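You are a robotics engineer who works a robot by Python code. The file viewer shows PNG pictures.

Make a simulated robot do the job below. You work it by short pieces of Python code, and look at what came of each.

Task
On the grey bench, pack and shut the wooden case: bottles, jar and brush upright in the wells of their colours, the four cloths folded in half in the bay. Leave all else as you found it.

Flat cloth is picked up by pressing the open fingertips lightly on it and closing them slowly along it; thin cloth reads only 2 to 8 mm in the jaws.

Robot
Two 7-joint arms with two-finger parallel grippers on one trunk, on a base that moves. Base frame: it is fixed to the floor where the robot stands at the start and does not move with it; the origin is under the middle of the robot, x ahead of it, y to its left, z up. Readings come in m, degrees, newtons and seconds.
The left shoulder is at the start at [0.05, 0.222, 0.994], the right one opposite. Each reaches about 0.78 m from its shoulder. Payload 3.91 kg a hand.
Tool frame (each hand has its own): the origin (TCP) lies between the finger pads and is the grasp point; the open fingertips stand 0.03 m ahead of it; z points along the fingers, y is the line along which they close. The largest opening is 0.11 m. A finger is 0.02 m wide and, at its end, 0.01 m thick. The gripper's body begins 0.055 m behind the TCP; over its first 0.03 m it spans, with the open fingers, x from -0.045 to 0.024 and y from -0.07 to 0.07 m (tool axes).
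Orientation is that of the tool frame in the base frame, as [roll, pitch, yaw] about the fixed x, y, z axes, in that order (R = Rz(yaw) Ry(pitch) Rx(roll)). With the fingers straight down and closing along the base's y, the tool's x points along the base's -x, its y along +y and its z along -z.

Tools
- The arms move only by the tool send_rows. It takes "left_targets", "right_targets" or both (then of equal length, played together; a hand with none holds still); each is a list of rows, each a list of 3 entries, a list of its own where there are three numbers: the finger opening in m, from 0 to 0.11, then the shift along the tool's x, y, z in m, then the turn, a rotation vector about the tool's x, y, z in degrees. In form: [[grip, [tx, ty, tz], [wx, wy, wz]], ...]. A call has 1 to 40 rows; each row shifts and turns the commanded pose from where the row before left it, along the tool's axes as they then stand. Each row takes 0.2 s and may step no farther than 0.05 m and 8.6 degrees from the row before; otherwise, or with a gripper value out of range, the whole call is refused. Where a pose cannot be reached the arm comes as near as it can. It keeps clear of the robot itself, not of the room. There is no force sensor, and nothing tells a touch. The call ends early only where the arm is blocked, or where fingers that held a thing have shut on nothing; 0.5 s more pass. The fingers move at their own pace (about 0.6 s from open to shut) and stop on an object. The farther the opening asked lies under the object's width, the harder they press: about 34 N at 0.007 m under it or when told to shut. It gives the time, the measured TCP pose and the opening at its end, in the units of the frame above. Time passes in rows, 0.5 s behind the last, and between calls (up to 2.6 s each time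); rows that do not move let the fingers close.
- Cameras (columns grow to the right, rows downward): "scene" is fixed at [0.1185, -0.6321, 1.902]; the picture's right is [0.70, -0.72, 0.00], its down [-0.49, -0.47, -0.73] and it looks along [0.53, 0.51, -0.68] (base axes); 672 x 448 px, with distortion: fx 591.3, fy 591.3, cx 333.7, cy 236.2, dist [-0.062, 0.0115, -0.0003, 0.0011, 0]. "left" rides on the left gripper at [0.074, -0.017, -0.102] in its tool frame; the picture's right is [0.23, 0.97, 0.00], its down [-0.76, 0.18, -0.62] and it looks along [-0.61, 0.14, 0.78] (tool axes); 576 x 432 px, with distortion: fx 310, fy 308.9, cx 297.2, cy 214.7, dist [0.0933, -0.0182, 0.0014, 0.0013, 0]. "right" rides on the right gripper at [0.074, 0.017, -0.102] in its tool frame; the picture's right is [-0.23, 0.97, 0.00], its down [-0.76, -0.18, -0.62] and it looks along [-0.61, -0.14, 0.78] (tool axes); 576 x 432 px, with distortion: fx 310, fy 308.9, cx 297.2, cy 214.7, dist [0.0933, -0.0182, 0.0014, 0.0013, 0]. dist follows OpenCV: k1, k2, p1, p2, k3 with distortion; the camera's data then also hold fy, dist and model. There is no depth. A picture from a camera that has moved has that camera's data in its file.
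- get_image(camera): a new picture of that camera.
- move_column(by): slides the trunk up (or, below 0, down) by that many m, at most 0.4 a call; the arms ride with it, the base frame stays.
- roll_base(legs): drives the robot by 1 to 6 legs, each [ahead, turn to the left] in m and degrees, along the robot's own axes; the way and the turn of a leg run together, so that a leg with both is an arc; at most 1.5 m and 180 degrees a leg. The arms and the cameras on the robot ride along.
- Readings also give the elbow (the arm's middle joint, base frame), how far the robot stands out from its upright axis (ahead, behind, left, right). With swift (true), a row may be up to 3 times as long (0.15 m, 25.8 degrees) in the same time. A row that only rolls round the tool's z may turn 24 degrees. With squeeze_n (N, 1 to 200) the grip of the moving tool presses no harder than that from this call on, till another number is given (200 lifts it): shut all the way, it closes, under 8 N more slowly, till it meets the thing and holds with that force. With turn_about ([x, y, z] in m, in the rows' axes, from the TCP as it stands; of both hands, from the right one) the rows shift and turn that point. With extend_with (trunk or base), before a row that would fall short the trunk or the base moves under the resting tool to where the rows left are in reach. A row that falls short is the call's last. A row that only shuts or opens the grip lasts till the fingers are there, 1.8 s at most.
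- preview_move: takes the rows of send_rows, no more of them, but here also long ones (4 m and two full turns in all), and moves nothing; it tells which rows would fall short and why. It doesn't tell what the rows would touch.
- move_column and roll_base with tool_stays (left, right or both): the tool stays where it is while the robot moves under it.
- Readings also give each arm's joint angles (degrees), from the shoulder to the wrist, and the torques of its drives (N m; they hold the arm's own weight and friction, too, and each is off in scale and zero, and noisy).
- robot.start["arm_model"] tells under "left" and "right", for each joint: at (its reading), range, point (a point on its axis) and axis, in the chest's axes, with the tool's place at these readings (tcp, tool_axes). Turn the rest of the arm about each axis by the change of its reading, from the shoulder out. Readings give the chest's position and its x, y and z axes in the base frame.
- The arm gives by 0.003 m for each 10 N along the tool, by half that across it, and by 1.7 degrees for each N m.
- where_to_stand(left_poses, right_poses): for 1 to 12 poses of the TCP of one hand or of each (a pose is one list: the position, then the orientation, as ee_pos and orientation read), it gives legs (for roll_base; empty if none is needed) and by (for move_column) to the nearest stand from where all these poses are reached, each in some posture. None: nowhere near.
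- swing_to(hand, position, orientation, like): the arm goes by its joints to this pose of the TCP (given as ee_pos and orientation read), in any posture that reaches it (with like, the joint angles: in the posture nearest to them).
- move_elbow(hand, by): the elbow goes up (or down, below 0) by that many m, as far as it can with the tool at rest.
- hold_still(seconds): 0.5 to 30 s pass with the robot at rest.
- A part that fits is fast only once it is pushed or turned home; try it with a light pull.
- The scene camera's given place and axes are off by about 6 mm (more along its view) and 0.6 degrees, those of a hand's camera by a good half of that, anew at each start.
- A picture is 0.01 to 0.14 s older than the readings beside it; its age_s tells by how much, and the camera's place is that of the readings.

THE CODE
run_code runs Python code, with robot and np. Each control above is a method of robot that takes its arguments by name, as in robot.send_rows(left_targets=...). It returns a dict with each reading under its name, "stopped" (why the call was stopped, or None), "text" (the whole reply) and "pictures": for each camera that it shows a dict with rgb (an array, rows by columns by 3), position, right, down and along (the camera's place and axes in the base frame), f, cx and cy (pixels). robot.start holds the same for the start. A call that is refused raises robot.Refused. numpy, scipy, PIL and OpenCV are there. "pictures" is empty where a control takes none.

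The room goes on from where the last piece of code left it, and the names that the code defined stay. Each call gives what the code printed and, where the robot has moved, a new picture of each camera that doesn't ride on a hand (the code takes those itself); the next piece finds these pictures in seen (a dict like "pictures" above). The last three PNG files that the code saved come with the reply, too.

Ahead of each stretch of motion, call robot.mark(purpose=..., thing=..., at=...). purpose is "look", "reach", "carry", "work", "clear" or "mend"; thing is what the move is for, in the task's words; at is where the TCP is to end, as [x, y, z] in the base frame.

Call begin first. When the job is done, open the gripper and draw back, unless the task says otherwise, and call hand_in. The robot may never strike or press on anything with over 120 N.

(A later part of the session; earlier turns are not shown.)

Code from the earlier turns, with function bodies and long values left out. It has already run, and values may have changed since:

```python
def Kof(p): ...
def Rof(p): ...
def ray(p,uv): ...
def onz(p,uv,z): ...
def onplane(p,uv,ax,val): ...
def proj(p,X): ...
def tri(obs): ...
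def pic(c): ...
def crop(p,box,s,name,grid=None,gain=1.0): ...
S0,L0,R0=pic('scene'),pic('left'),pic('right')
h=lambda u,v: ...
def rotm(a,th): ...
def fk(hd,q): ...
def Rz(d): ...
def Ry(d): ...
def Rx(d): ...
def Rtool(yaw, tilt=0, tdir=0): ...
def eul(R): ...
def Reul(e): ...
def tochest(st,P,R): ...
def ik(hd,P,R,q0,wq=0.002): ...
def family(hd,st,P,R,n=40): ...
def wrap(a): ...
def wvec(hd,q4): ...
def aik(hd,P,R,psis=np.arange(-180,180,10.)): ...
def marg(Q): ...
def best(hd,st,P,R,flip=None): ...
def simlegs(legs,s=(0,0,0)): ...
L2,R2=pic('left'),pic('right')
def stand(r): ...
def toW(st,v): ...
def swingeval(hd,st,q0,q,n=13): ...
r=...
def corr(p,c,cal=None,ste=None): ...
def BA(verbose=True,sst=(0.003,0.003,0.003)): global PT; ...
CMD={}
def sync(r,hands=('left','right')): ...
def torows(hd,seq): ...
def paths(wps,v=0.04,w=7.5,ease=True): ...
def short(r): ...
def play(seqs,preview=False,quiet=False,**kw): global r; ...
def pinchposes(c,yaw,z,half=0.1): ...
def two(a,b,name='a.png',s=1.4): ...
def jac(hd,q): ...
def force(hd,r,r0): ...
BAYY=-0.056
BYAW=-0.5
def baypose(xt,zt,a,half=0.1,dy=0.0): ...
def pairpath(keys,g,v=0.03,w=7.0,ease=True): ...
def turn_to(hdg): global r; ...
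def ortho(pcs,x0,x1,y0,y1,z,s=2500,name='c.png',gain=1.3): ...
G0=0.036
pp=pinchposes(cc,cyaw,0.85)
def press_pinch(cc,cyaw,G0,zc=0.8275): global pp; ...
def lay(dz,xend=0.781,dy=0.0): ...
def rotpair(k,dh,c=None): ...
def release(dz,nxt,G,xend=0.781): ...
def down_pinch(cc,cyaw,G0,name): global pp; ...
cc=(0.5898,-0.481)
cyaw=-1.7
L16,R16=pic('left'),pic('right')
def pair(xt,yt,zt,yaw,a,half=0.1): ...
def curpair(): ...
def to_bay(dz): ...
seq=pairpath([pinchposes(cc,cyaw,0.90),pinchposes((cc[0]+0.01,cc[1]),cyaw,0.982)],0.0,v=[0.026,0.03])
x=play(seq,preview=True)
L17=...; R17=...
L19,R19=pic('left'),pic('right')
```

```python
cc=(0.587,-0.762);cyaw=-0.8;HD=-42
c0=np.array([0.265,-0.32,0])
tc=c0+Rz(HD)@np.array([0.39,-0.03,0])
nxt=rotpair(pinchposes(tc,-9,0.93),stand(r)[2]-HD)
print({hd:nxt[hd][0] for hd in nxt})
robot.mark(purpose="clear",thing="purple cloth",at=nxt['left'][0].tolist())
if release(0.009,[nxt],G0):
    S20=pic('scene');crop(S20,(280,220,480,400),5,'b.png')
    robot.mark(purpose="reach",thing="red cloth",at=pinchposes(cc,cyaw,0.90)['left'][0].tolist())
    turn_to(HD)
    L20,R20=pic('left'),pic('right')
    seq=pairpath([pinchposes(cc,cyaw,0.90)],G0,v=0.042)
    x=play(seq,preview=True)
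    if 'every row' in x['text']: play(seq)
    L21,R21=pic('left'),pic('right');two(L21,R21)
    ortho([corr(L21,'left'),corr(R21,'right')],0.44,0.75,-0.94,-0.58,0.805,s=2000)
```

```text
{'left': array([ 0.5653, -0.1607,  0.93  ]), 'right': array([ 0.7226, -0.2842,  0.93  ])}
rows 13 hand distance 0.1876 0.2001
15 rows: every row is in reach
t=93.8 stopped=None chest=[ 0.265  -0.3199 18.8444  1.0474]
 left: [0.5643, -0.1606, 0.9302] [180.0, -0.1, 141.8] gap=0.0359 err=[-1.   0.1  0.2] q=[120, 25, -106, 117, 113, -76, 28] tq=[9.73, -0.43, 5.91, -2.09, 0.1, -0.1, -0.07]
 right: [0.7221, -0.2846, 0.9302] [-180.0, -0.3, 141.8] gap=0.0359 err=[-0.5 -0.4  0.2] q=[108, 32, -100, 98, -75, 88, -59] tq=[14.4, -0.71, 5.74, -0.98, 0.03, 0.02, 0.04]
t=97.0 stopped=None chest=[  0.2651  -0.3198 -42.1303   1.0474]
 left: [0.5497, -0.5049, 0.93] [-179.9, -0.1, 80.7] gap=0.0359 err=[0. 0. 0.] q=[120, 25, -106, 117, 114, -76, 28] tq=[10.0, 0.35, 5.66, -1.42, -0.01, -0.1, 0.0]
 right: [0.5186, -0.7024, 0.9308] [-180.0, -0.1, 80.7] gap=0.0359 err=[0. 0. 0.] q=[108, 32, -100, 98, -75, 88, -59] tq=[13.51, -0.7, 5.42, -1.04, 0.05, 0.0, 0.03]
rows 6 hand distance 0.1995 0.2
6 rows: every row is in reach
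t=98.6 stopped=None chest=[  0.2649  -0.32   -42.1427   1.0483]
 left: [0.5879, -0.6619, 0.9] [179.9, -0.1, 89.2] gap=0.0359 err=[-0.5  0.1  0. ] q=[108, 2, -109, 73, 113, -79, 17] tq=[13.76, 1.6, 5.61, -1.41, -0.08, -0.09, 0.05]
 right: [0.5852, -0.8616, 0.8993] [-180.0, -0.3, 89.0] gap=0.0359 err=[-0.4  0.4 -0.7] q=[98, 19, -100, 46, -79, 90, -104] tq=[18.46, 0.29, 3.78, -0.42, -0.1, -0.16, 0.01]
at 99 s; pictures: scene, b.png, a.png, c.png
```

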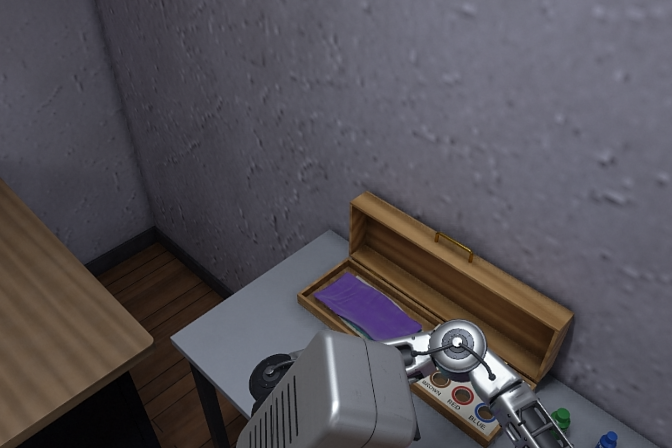

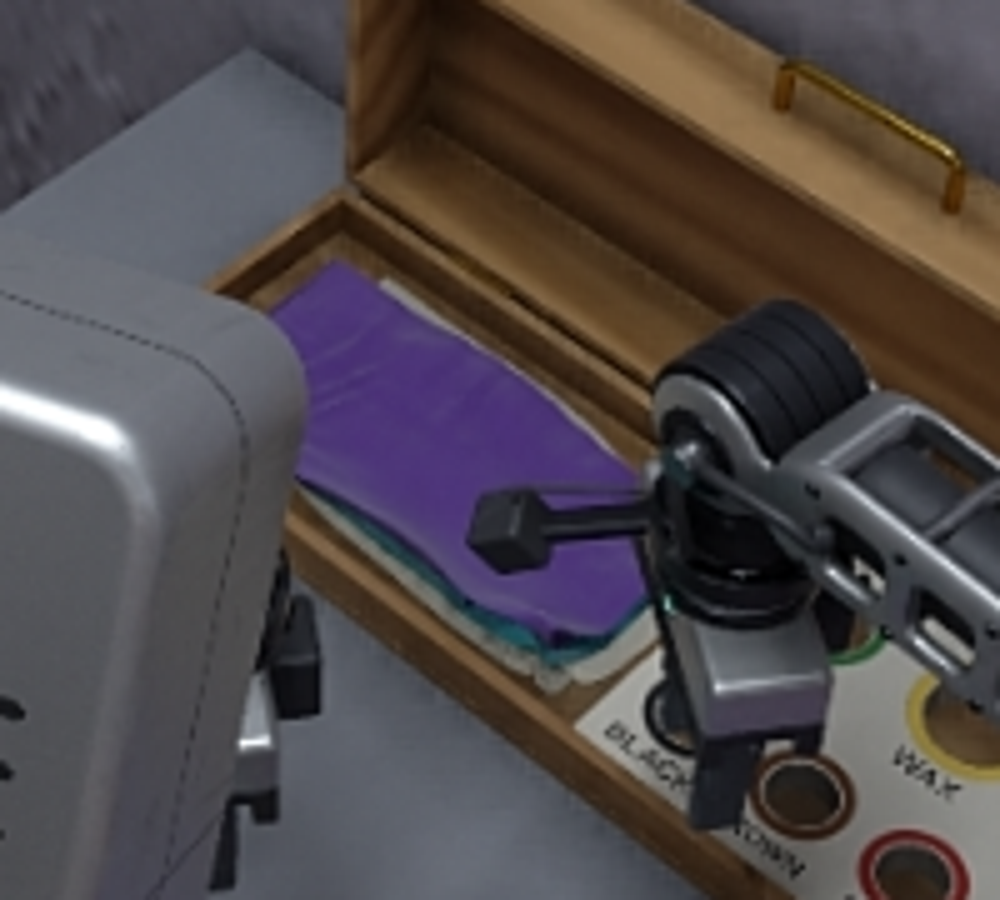

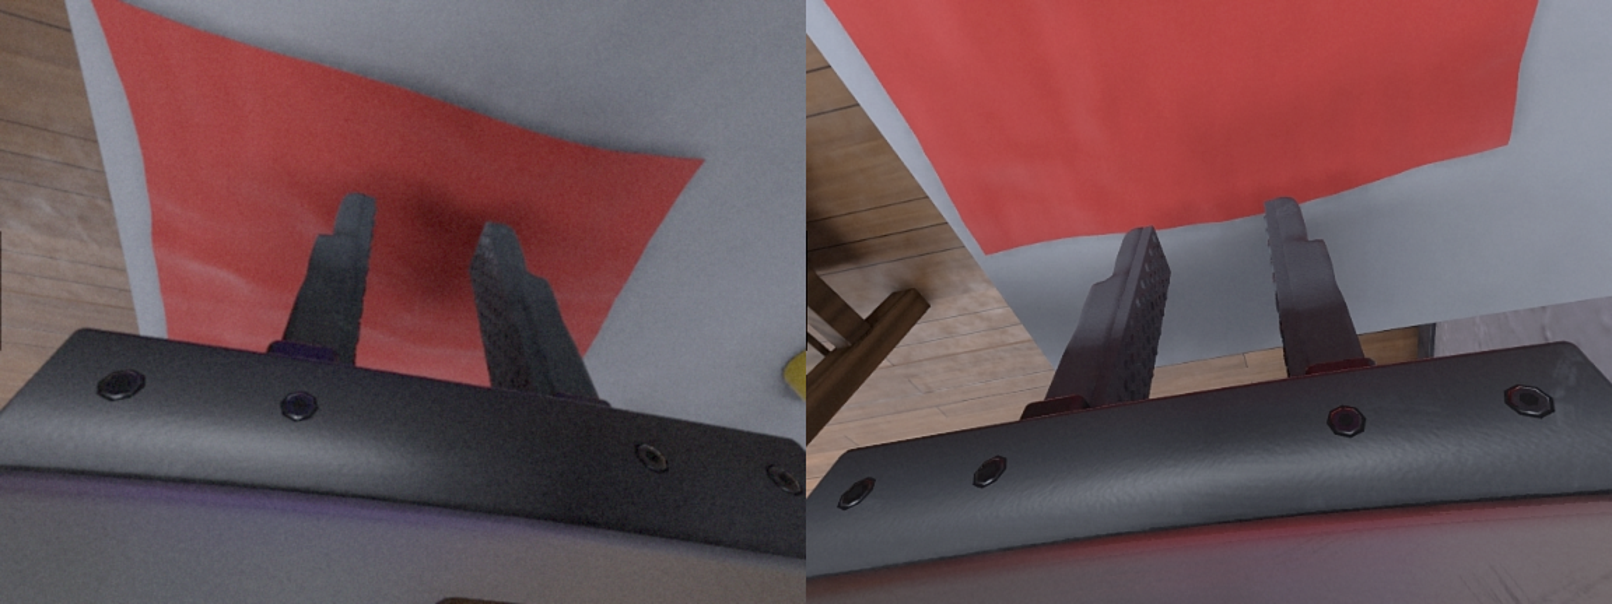

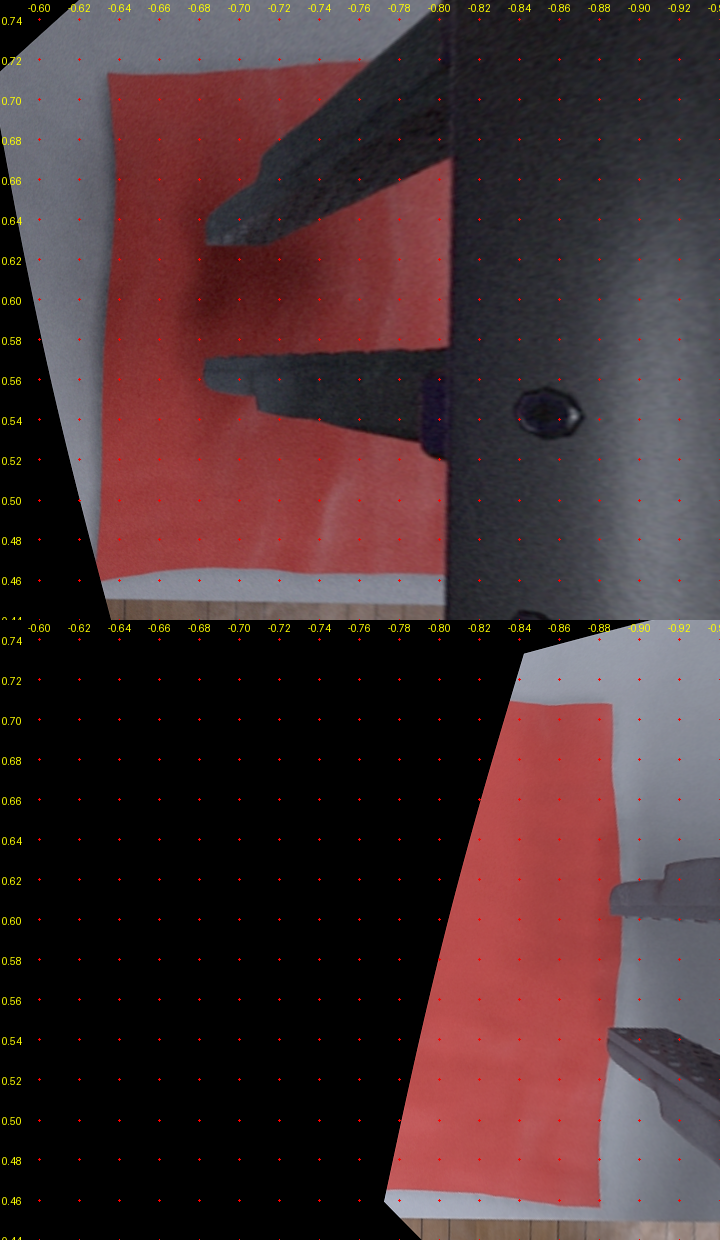

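```python
cc=(0.586,-0.761);cyaw=-1.5
down_pinch(cc,cyaw,G0,"red cloth")
L22,R22=pic('left'),pic('right');two(L22,R22)
ortho([corr(L22,'left'),corr(R22,'right')],0.44,0.75,-0.94,-0.58,0.805,s=2000)
two(L20,R20,'b.png')
```

```text
rows 3 hand distance 0.2 0.2
t=106.8 stopped=None chest=[  0.2644  -0.3192 -42.1427   1.0475]
 left: [0.5886, -0.6616, 0.8313] [179.9, 0.2, 88.7] gap=0.0027 err=[-0.  -0.6  3.8] q=[102, 1, -113, 74, 109, -72, 18] tq=[10.13, -0.06, 3.63, -0.44, 0.02, -0.01, -0.03]
 right: [0.5836, -0.8611, 0.8312] [180.0, 0.2, 88.7] gap=0.0027 err=[ 0.2 -0.1  3.7] q=[92, 19, -102, 48, -81, 83, -103] tq=[13.67, -0.48, 2.91, 0.1, 0.08, -0.14, -0.05]
at 107 s; pictures: scene, a.png, c.png, b.png
```

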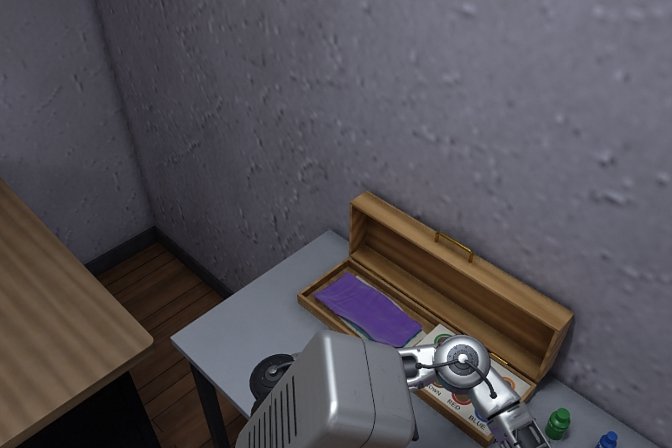

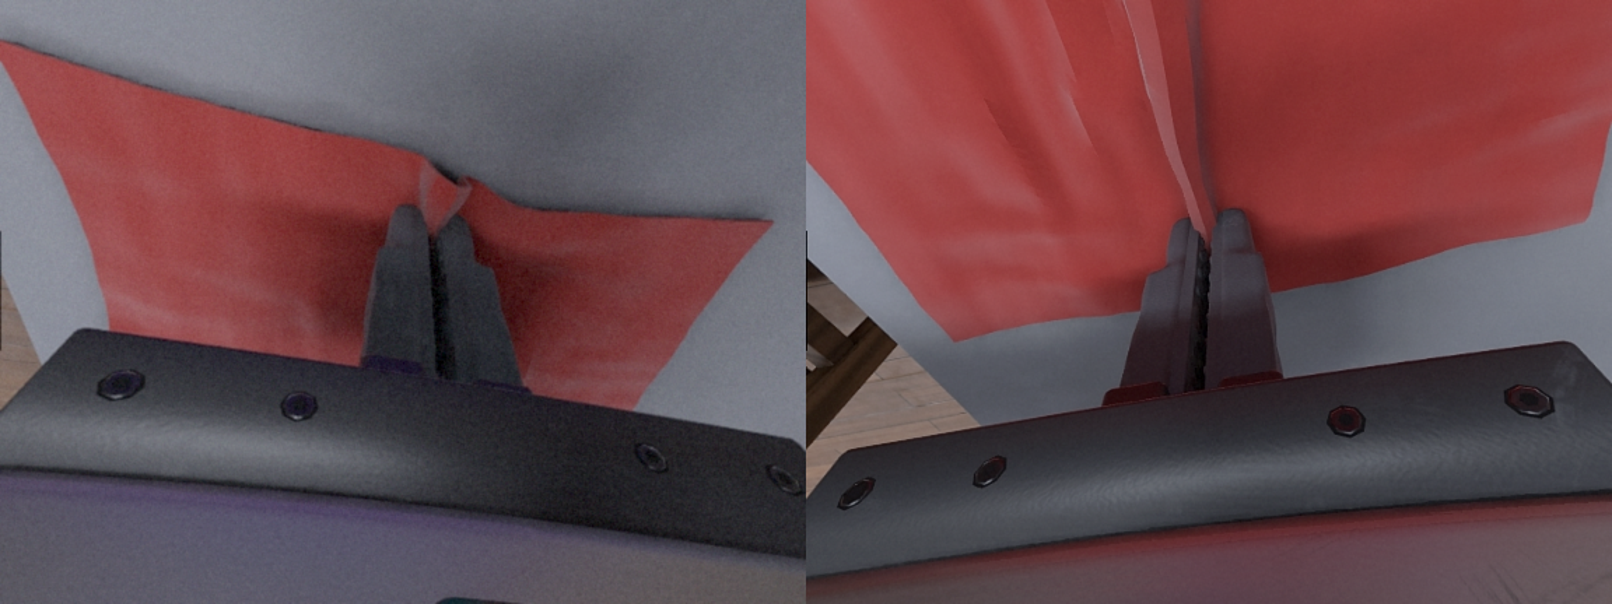

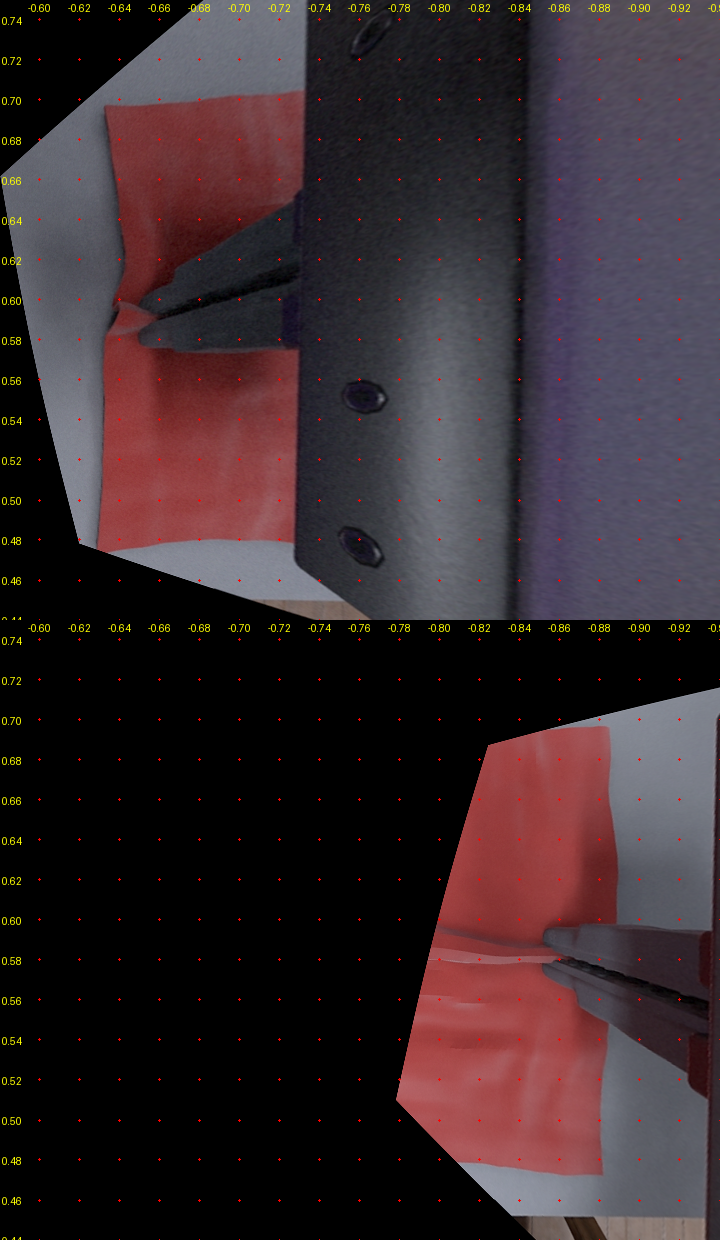

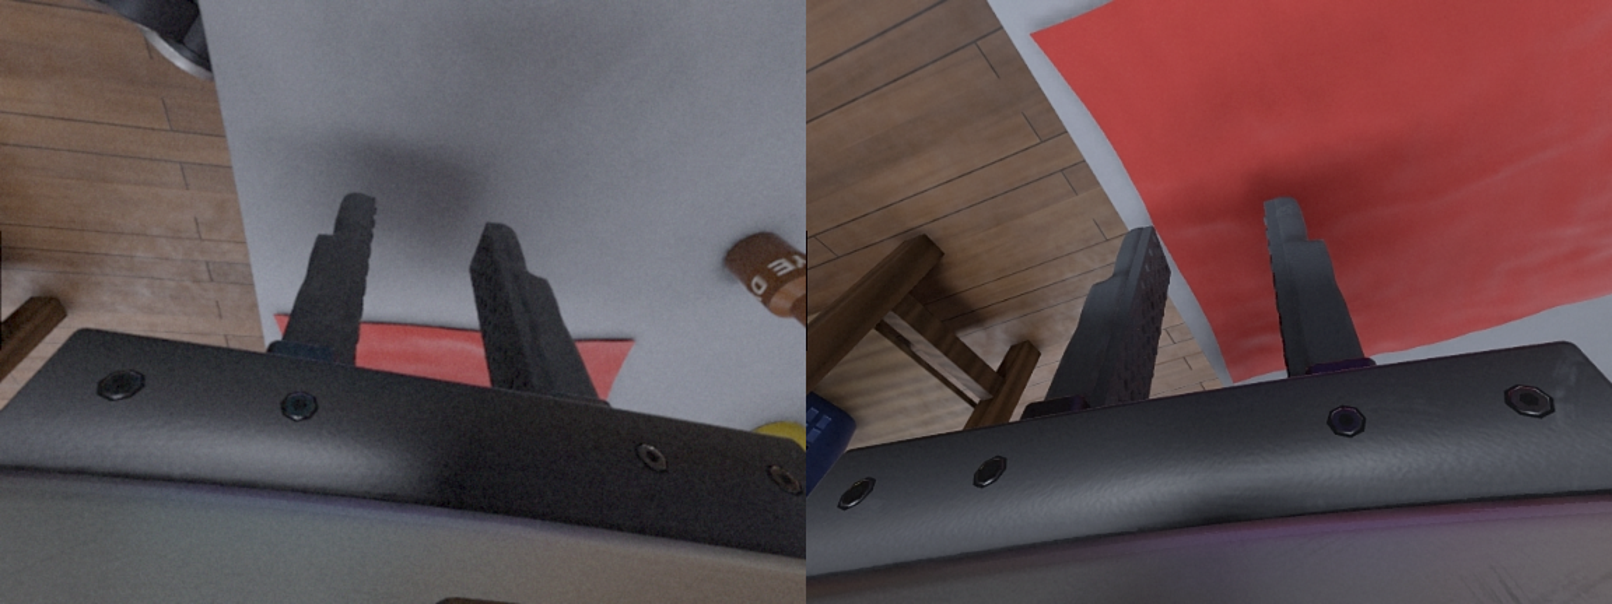

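```python
robot.mark(purpose="carry",thing="red cloth (folds in half as it is lifted)",at=baypose(0.9,0.95,45)['left'][0].tolist())
seq=pairpath([pinchposes(cc,cyaw,0.90),pinchposes((cc[0]-0.004,cc[1]+0.02),cyaw-1,0.975),pinchposes((0.56,-0.66),-7,0.985),pinchposes(tc,-12,0.985)],0.0,v=[0.026,0.03,0.036,0.034])
x=play(seq,preview=True)
if 'every row' in x['text']:
    play(seq)
    L23,R23=pic('left'),pic('right');two(L23,R23,'b.png')
    if not r['stopped'] and min(r['left_finger_gap'],r['right_finger_gap'])>0.001:
        turn_to(19)
        to_bay(0.012)
        L24,R24=pic('left'),pic('right');two(L24,R24)
```

```text
rows 11 hand distance 0.1999 0.2
11 rows: every row is in reach
t=109.5 stopped=None chest=[  0.265   -0.32   -42.1427   1.0471]
 left: [0.5553, -0.5055, 0.9855] [-179.8, 0.0, 78.2] gap=0.0023 err=[-0.2 -0.1  0.5] q=[124, 27, -100, 113, 120, -84, 22] tq=[9.56, -0.69, 5.32, -2.21, 0.08, -0.39, -0.06]
 right: [0.5136, -0.7012, 0.9851] [179.7, -0.1, 78.0] gap=0.0023 err=[-0.4 -0.1  0.1] q=[113, 32, -96, 96, -70, 94, -57] tq=[13.13, -0.32, 5.51, -1.65, -0.03, 0.13, -0.06]
t=113.4 stopped=None chest=[ 0.265  -0.3199 19.1905  1.0471]
 left: [0.567, -0.1542, 0.9849] [179.8, -0.1, 139.5] gap=0.0023 err=[0. 0. 0.] q=[124, 27, -101, 113, 120, -84, 22] tq=[9.6, -0.57, 5.57, -2.4, 0.06, -0.27, 0.0]
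 right: [0.7185, -0.2852, 0.9849] [179.8, -0.2, 139.3] gap=0.0023 err=[0. 0. 0.] q=[113, 32, -96, 96, -70, 94, -57] tq=[13.72, 0.06, 5.46, -1.17, -0.1, 0.02, -0.01]
rows 14 hand distance 0.1997 0.2005
14 rows: every row is in reach
t=116.8 stopped=None chest=[ 0.265  -0.3199 19.2087  1.0472]
 left: [0.8821, 0.0438, 0.9687] [135.1, -0.1, 89.2] gap=0.0027 err=[ 0.4 -0.4 -0.5] q=[101, 24, -99, 58, 88, -48, -72] tq=[15.92, -0.42, 6.01, -0.5, -0.34, 0.43, 0.03]
 right: [0.8797, -0.1554, 0.9689] [135.0, 0.2, 89.3] gap=0.0023 err=[-0.2  0.4 -0.3] q=[111, 4, -113, 66, -108, 73, -3] tq=[17.16, 2.0, 4.19, -2.0, -0.8, -0.03, 0.03]
at 117 s; pictures: scene, b.png, a.png
```

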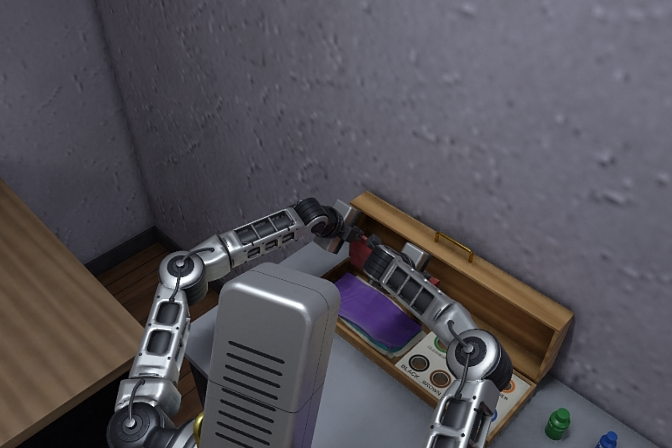

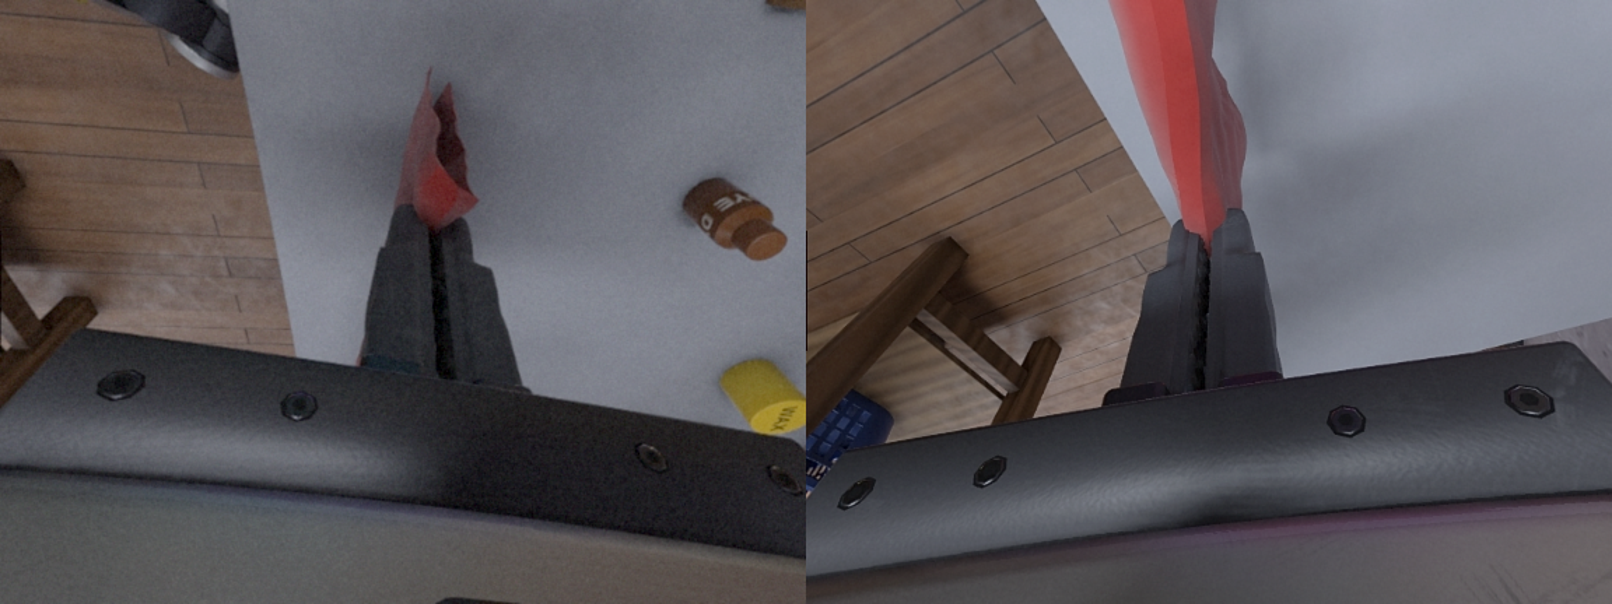

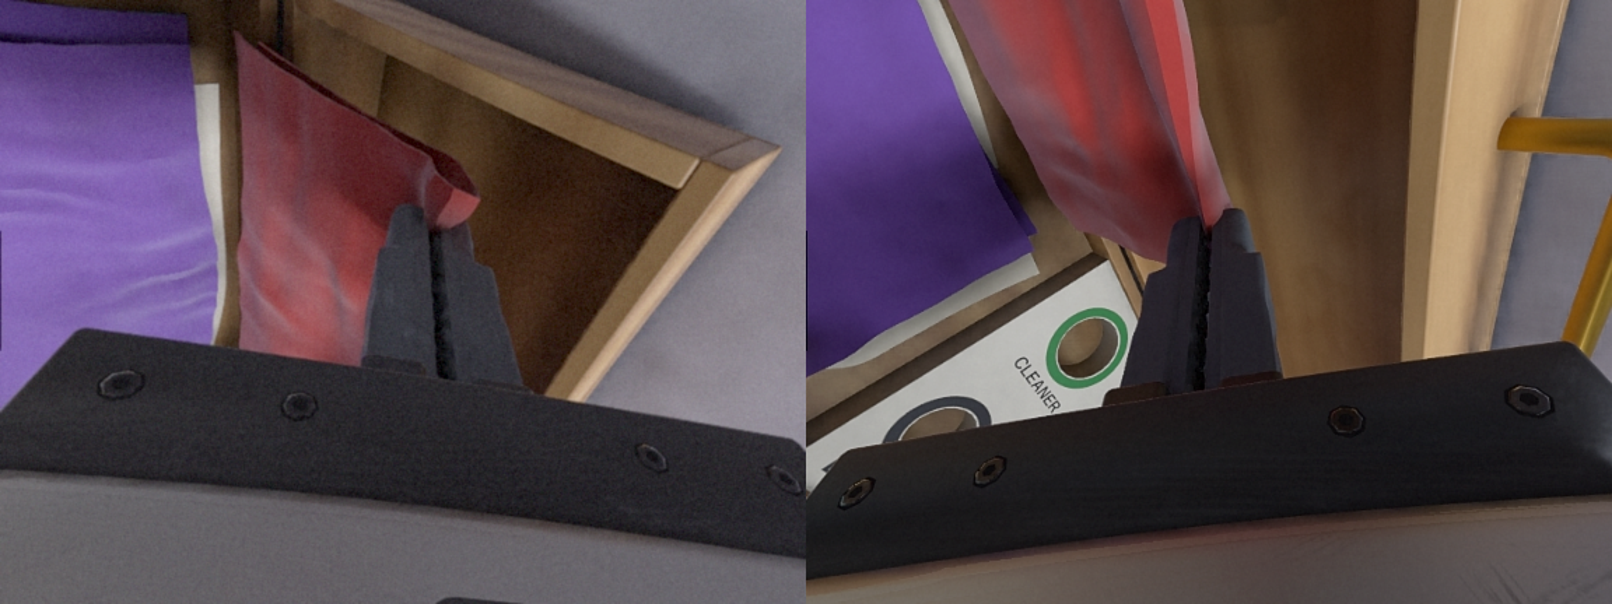

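```python
robot.mark(purpose="carry",thing="red cloth",at=baypose(0.78,0.843,30)['left'][0].tolist())
lay(0.013,xend=0.779)
L25,R25=pic('left'),pic('right');two(L25,R25)
ortho([corr(L25,'left'),corr(R25,'right')],0.73,0.93,-0.23,0.11,0.826,s=3000)
Lc=corr(L23,'left');print('brown',onz(Lc,(508,146),0.80),[onz(Lc,(547,176),z) for z in (0.86,0.87,0.88)],'wax',onz(Lc,(535,274),0.80))
Rc=corr(R17,'right');print('red',onz(Rc,(494,248),0.80),'brush',onz(Rc,(570,240),0.80))
Lc=corr(L17,'left');print('green',onz(Lc,(478,250),0.80),'blue',onz(Lc,(461,297),0.80))
print(tri([(corr(L23,'left'),(547,176)),(corr(R2,'right'),(475,104))]))
print(tri([(corr(L17,'left'),(512,294)),(corr(S0,'scene'),(563,413))]))
print(onz(corr(S0,'scene'),(611.5,435.5),0.872))
```

```text
rows 11 hand distance 0.2 0.2
11 rows: every row is in reach
t=119.8 stopped=None chest=[ 0.2651 -0.32   19.2087  1.0468]
 left: [0.7651, 0.0439, 0.8684] [149.9, 0.0, 89.4] gap=0.0027 err=[ 0.2 -0.2  0. ] q=[99, 40, -106, 87, 82, -53, -58] tq=[13.7, -0.97, 6.94, -0.96, -0.26, 0.07, -0.07]
 right: [0.7632, -0.1556, 0.8683] [149.7, 0.0, 89.6] gap=0.0023 err=[ 0.1  0.3 -0.1] q=[106, 6, -113, 86, -103, 75, 13] tq=[14.82, 0.82, 4.82, -1.64, -0.41, 0.23, 0.02]
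brown [ 0.7617 -0.5671  0.8   ] [array([ 0.7603, -0.5648,  0.86  ]), array([ 0.7512, -0.5588,  0.87  ]), array([ 0.742 , -0.5528,  0.88  ])] wax [ 0.8774 -0.7523  0.8   ]
red [ 0.7786 -0.8351  0.8   ] brush [ 0.8568 -0.8404  0.8   ]
green [ 0.8667 -0.5402  0.8   ] blue [ 0.8953 -0.6325  0.8   ]
(array([ 0.7541, -0.5605,  0.8667]), [0.0002, 0.0002])
(array([ 0.8652, -0.5342,  0.8713]), [0.0002, 0.0002])
[ 0.8851 -0.627   0.872 ]
at 120 s; pictures: scene, a.png, c.png
```

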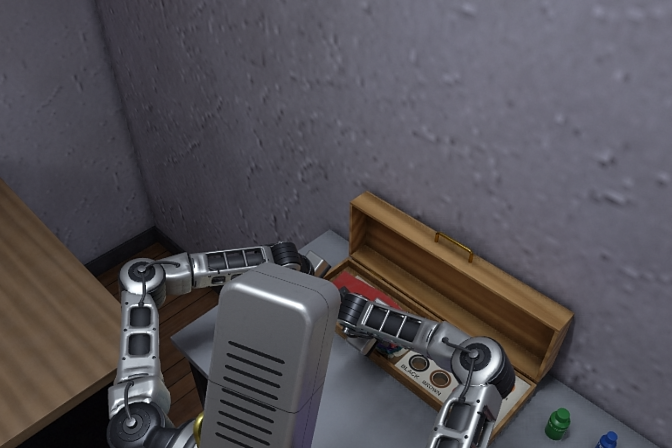

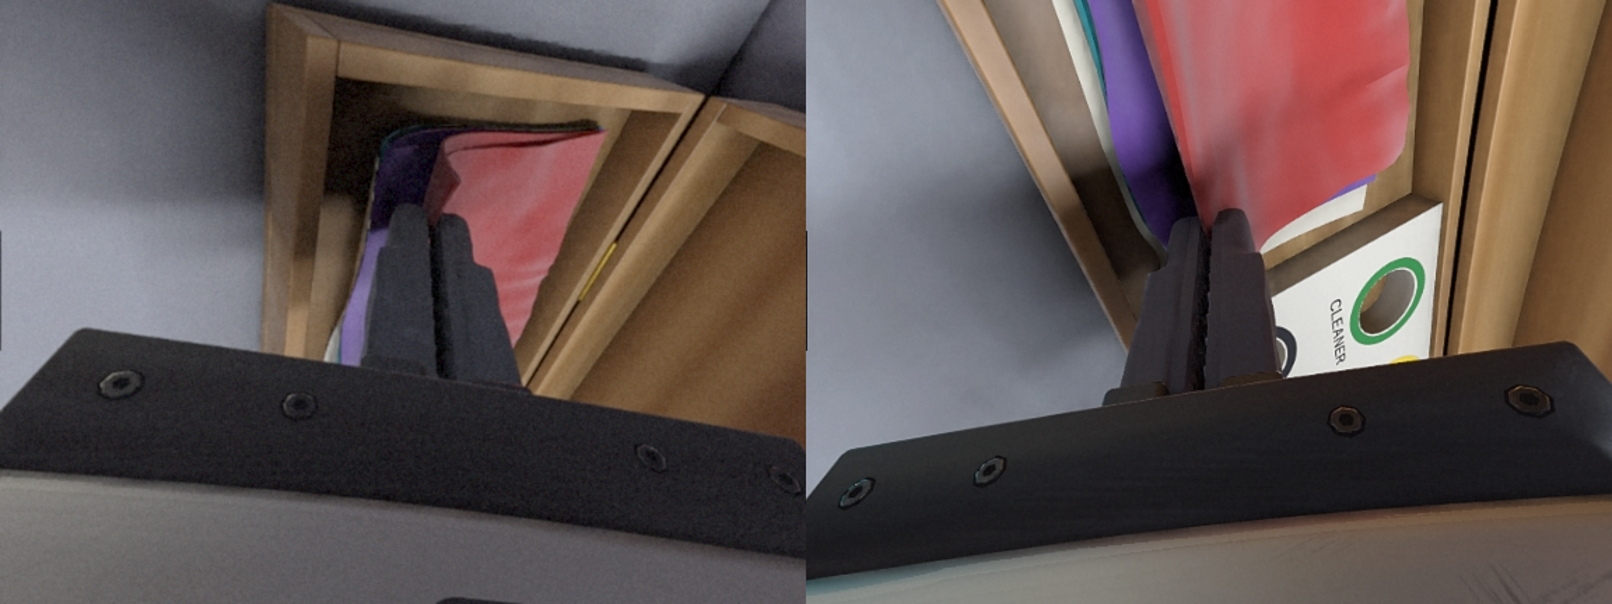

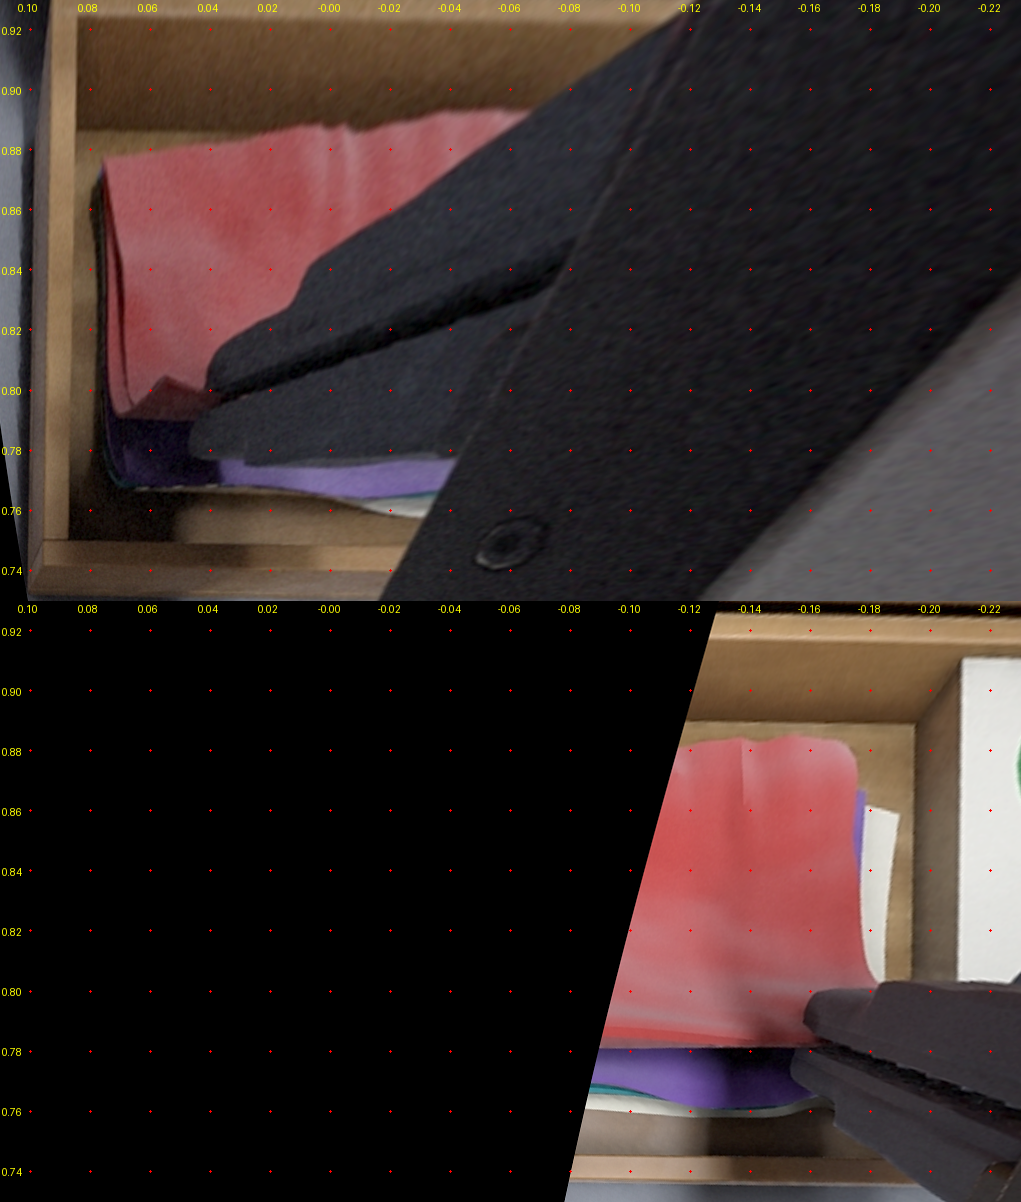

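```python
TILT=35
RB=Rtool(0,TILT)
robot.mark(purpose="clear",thing="red cloth",at=[0.79,-0.33,0.95])
k0={hd:CMD[hd][:2] for hd in CMD}
hold={hd:[(k0[hd][0],k0[hd][1],0.022)] for hd in k0}
for hd in k0: CMD[hd]=CMD[hd][:2]+(0.022,)
a=baypose(0.772,0.859,30);b=baypose(0.75,0.905,25)
rest=paths({'left':[a['left']+(0.026,),b['left']+(0.04,),(np.array([0.60,0.08,0.98]),Rtool(90,10),0.04)],
            'right':[a['right']+(0.026,),b['right']+(0.04,),(np.array([0.80,-0.31,0.955]),RB,0.045)]},v=[0.012,0.03,0.042],w=8)
seq={hd:hold[hd]*2+rest[hd] for hd in k0}
x=play(seq,preview=True)
if 'every row' in x['text']:
    play(seq)
    R26=pic('right');S26=pic('scene');crop(R26,(0,0,576,432),2,'a.png',grid=40,gain=1.2);crop(S26,(280,220,480,400),5,'b.png')
```

```text
18 rows: every row is in reach
t=124.1 stopped=None chest=[ 0.265  -0.32   19.2087  1.048 ]
 left: [0.6, 0.0802, 0.9805] [169.9, 0.1, 89.8] gap=0.0398 err=[0.  0.2 0.5] q=[118, 59, -103, 105, 102, -88, -64] tq=[9.96, -3.73, 6.42, -1.01, -0.08, 0.0, 0.0]
 right: [0.7998, -0.31, 0.9551] [-179.9, -34.9, -0.3] gap=0.0437 err=[-0.2 -0.   0.1] q=[116, 37, -109, 109, -107, 81, 92] tq=[12.75, -1.58, 5.24, -1.21, -0.72, 0.06, -0.01]
at 124 s; pictures: scene, a.png, b.png
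```

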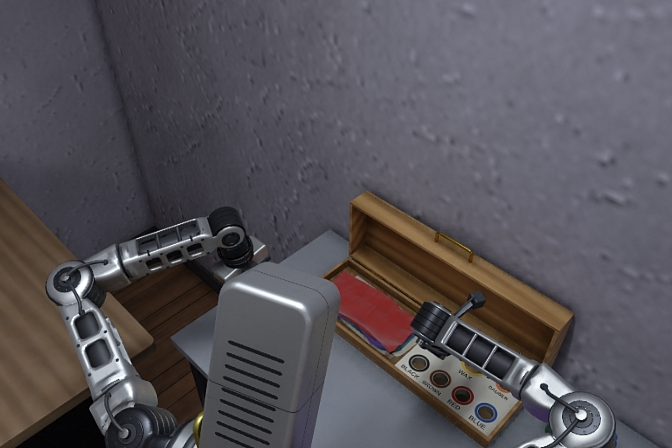

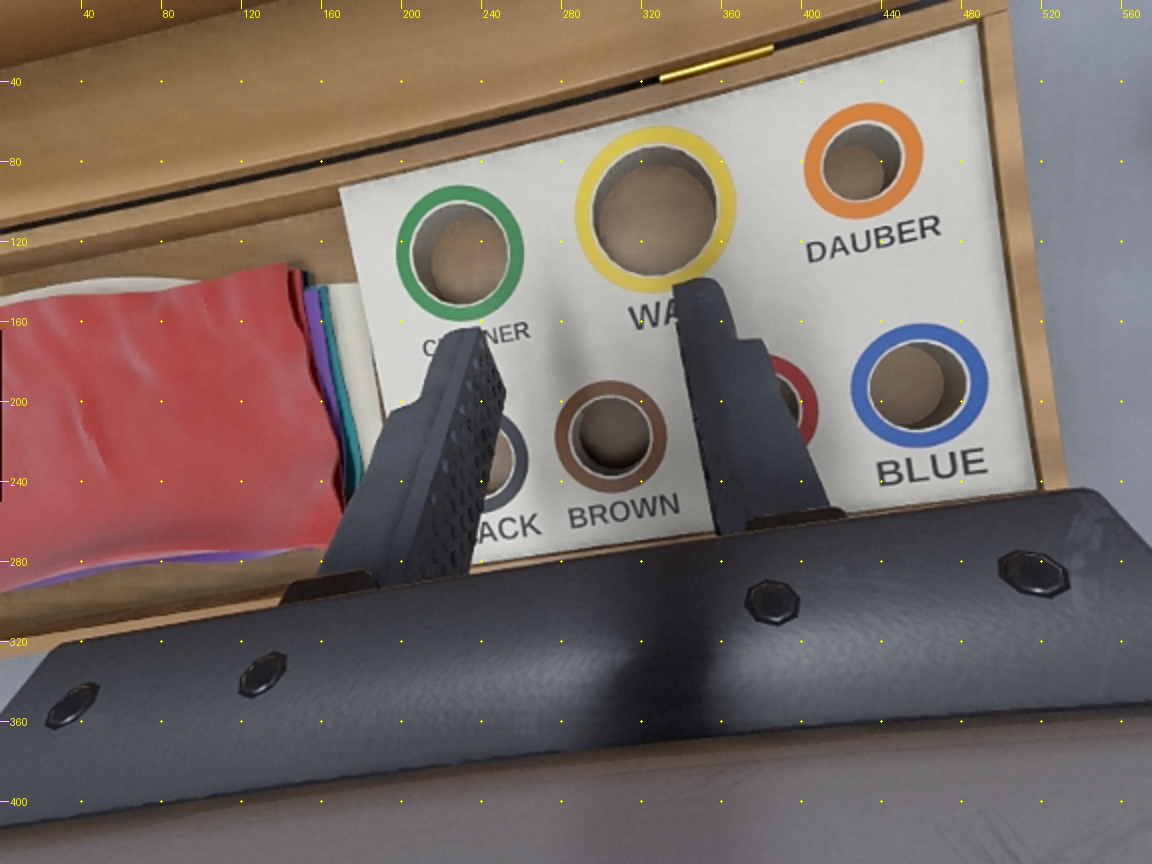

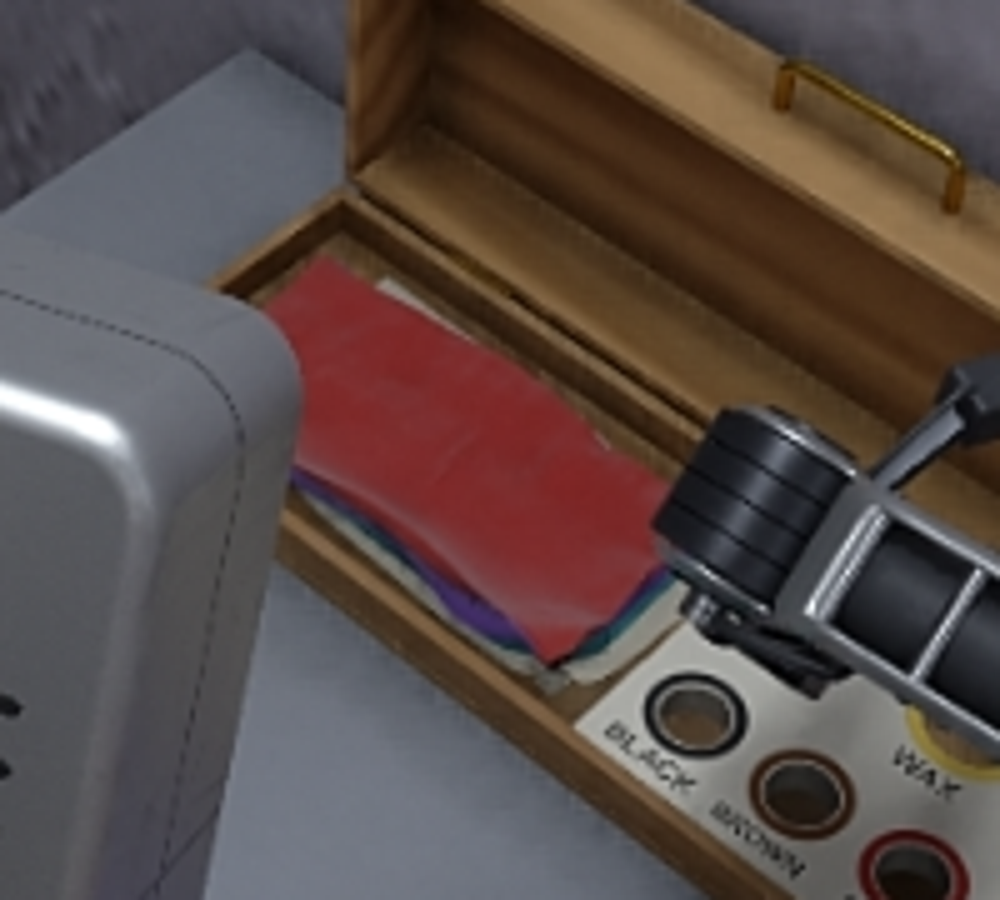

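```python
def goR(wps,v=0.045,w=7.5,**kw):
    seq=paths({'right':wps},v=v,w=w)
    x=robot.preview_move(right_targets=torows('right',seq['right']))
    if 'every row' not in x['text']: print(x['text']);return False
    play(seq,quiet=True,**kw);hd='right'
    print(f"t={r['clock']} {r['stopped']} {r[hd+'_ee_pos']} {r[hd+'_orientation']} gap={r[hd+'_finger_gap']} err={np.round((np.array(r[hd+'_ee_pos'])-CMD[hd][0])*1000,1)} q={np.round(r[hd+'_joint angles']).astype(int).tolist()} tq={r[hd+'_joint torques']} chest={np.round(stand(r),4)}")
    return not r['stopped']
robot.mark(purpose="reach",thing="green bottle (cleaner)",at=[0.825,-0.54,0.935])
goR([([0.825,-0.54,0.935],RB,0.05)])
R27=pic('right');crop(R27,(0,0,576,432),2,'a.png',grid=40,gain=1.2)
ortho([corr(R26,'right')],0.73,0.93,-0.47,-0.19,0.829,s=4000)
```

```text
t=125.9 None [0.8246, -0.5399, 0.9353] [-179.8, -35.0, -0.1] gap=0.0495 err=[-0.4  0.1  0.3] q=[119, 81, -113, 118, -113, 74, 60] tq=[7.72, -4.64, 5.49, -0.56, -0.62, -0.4, -0.02] chest=[ 0.265  -0.32   19.2141  1.0468]
at 126 s; pictures: scene, a.png, c.png
```

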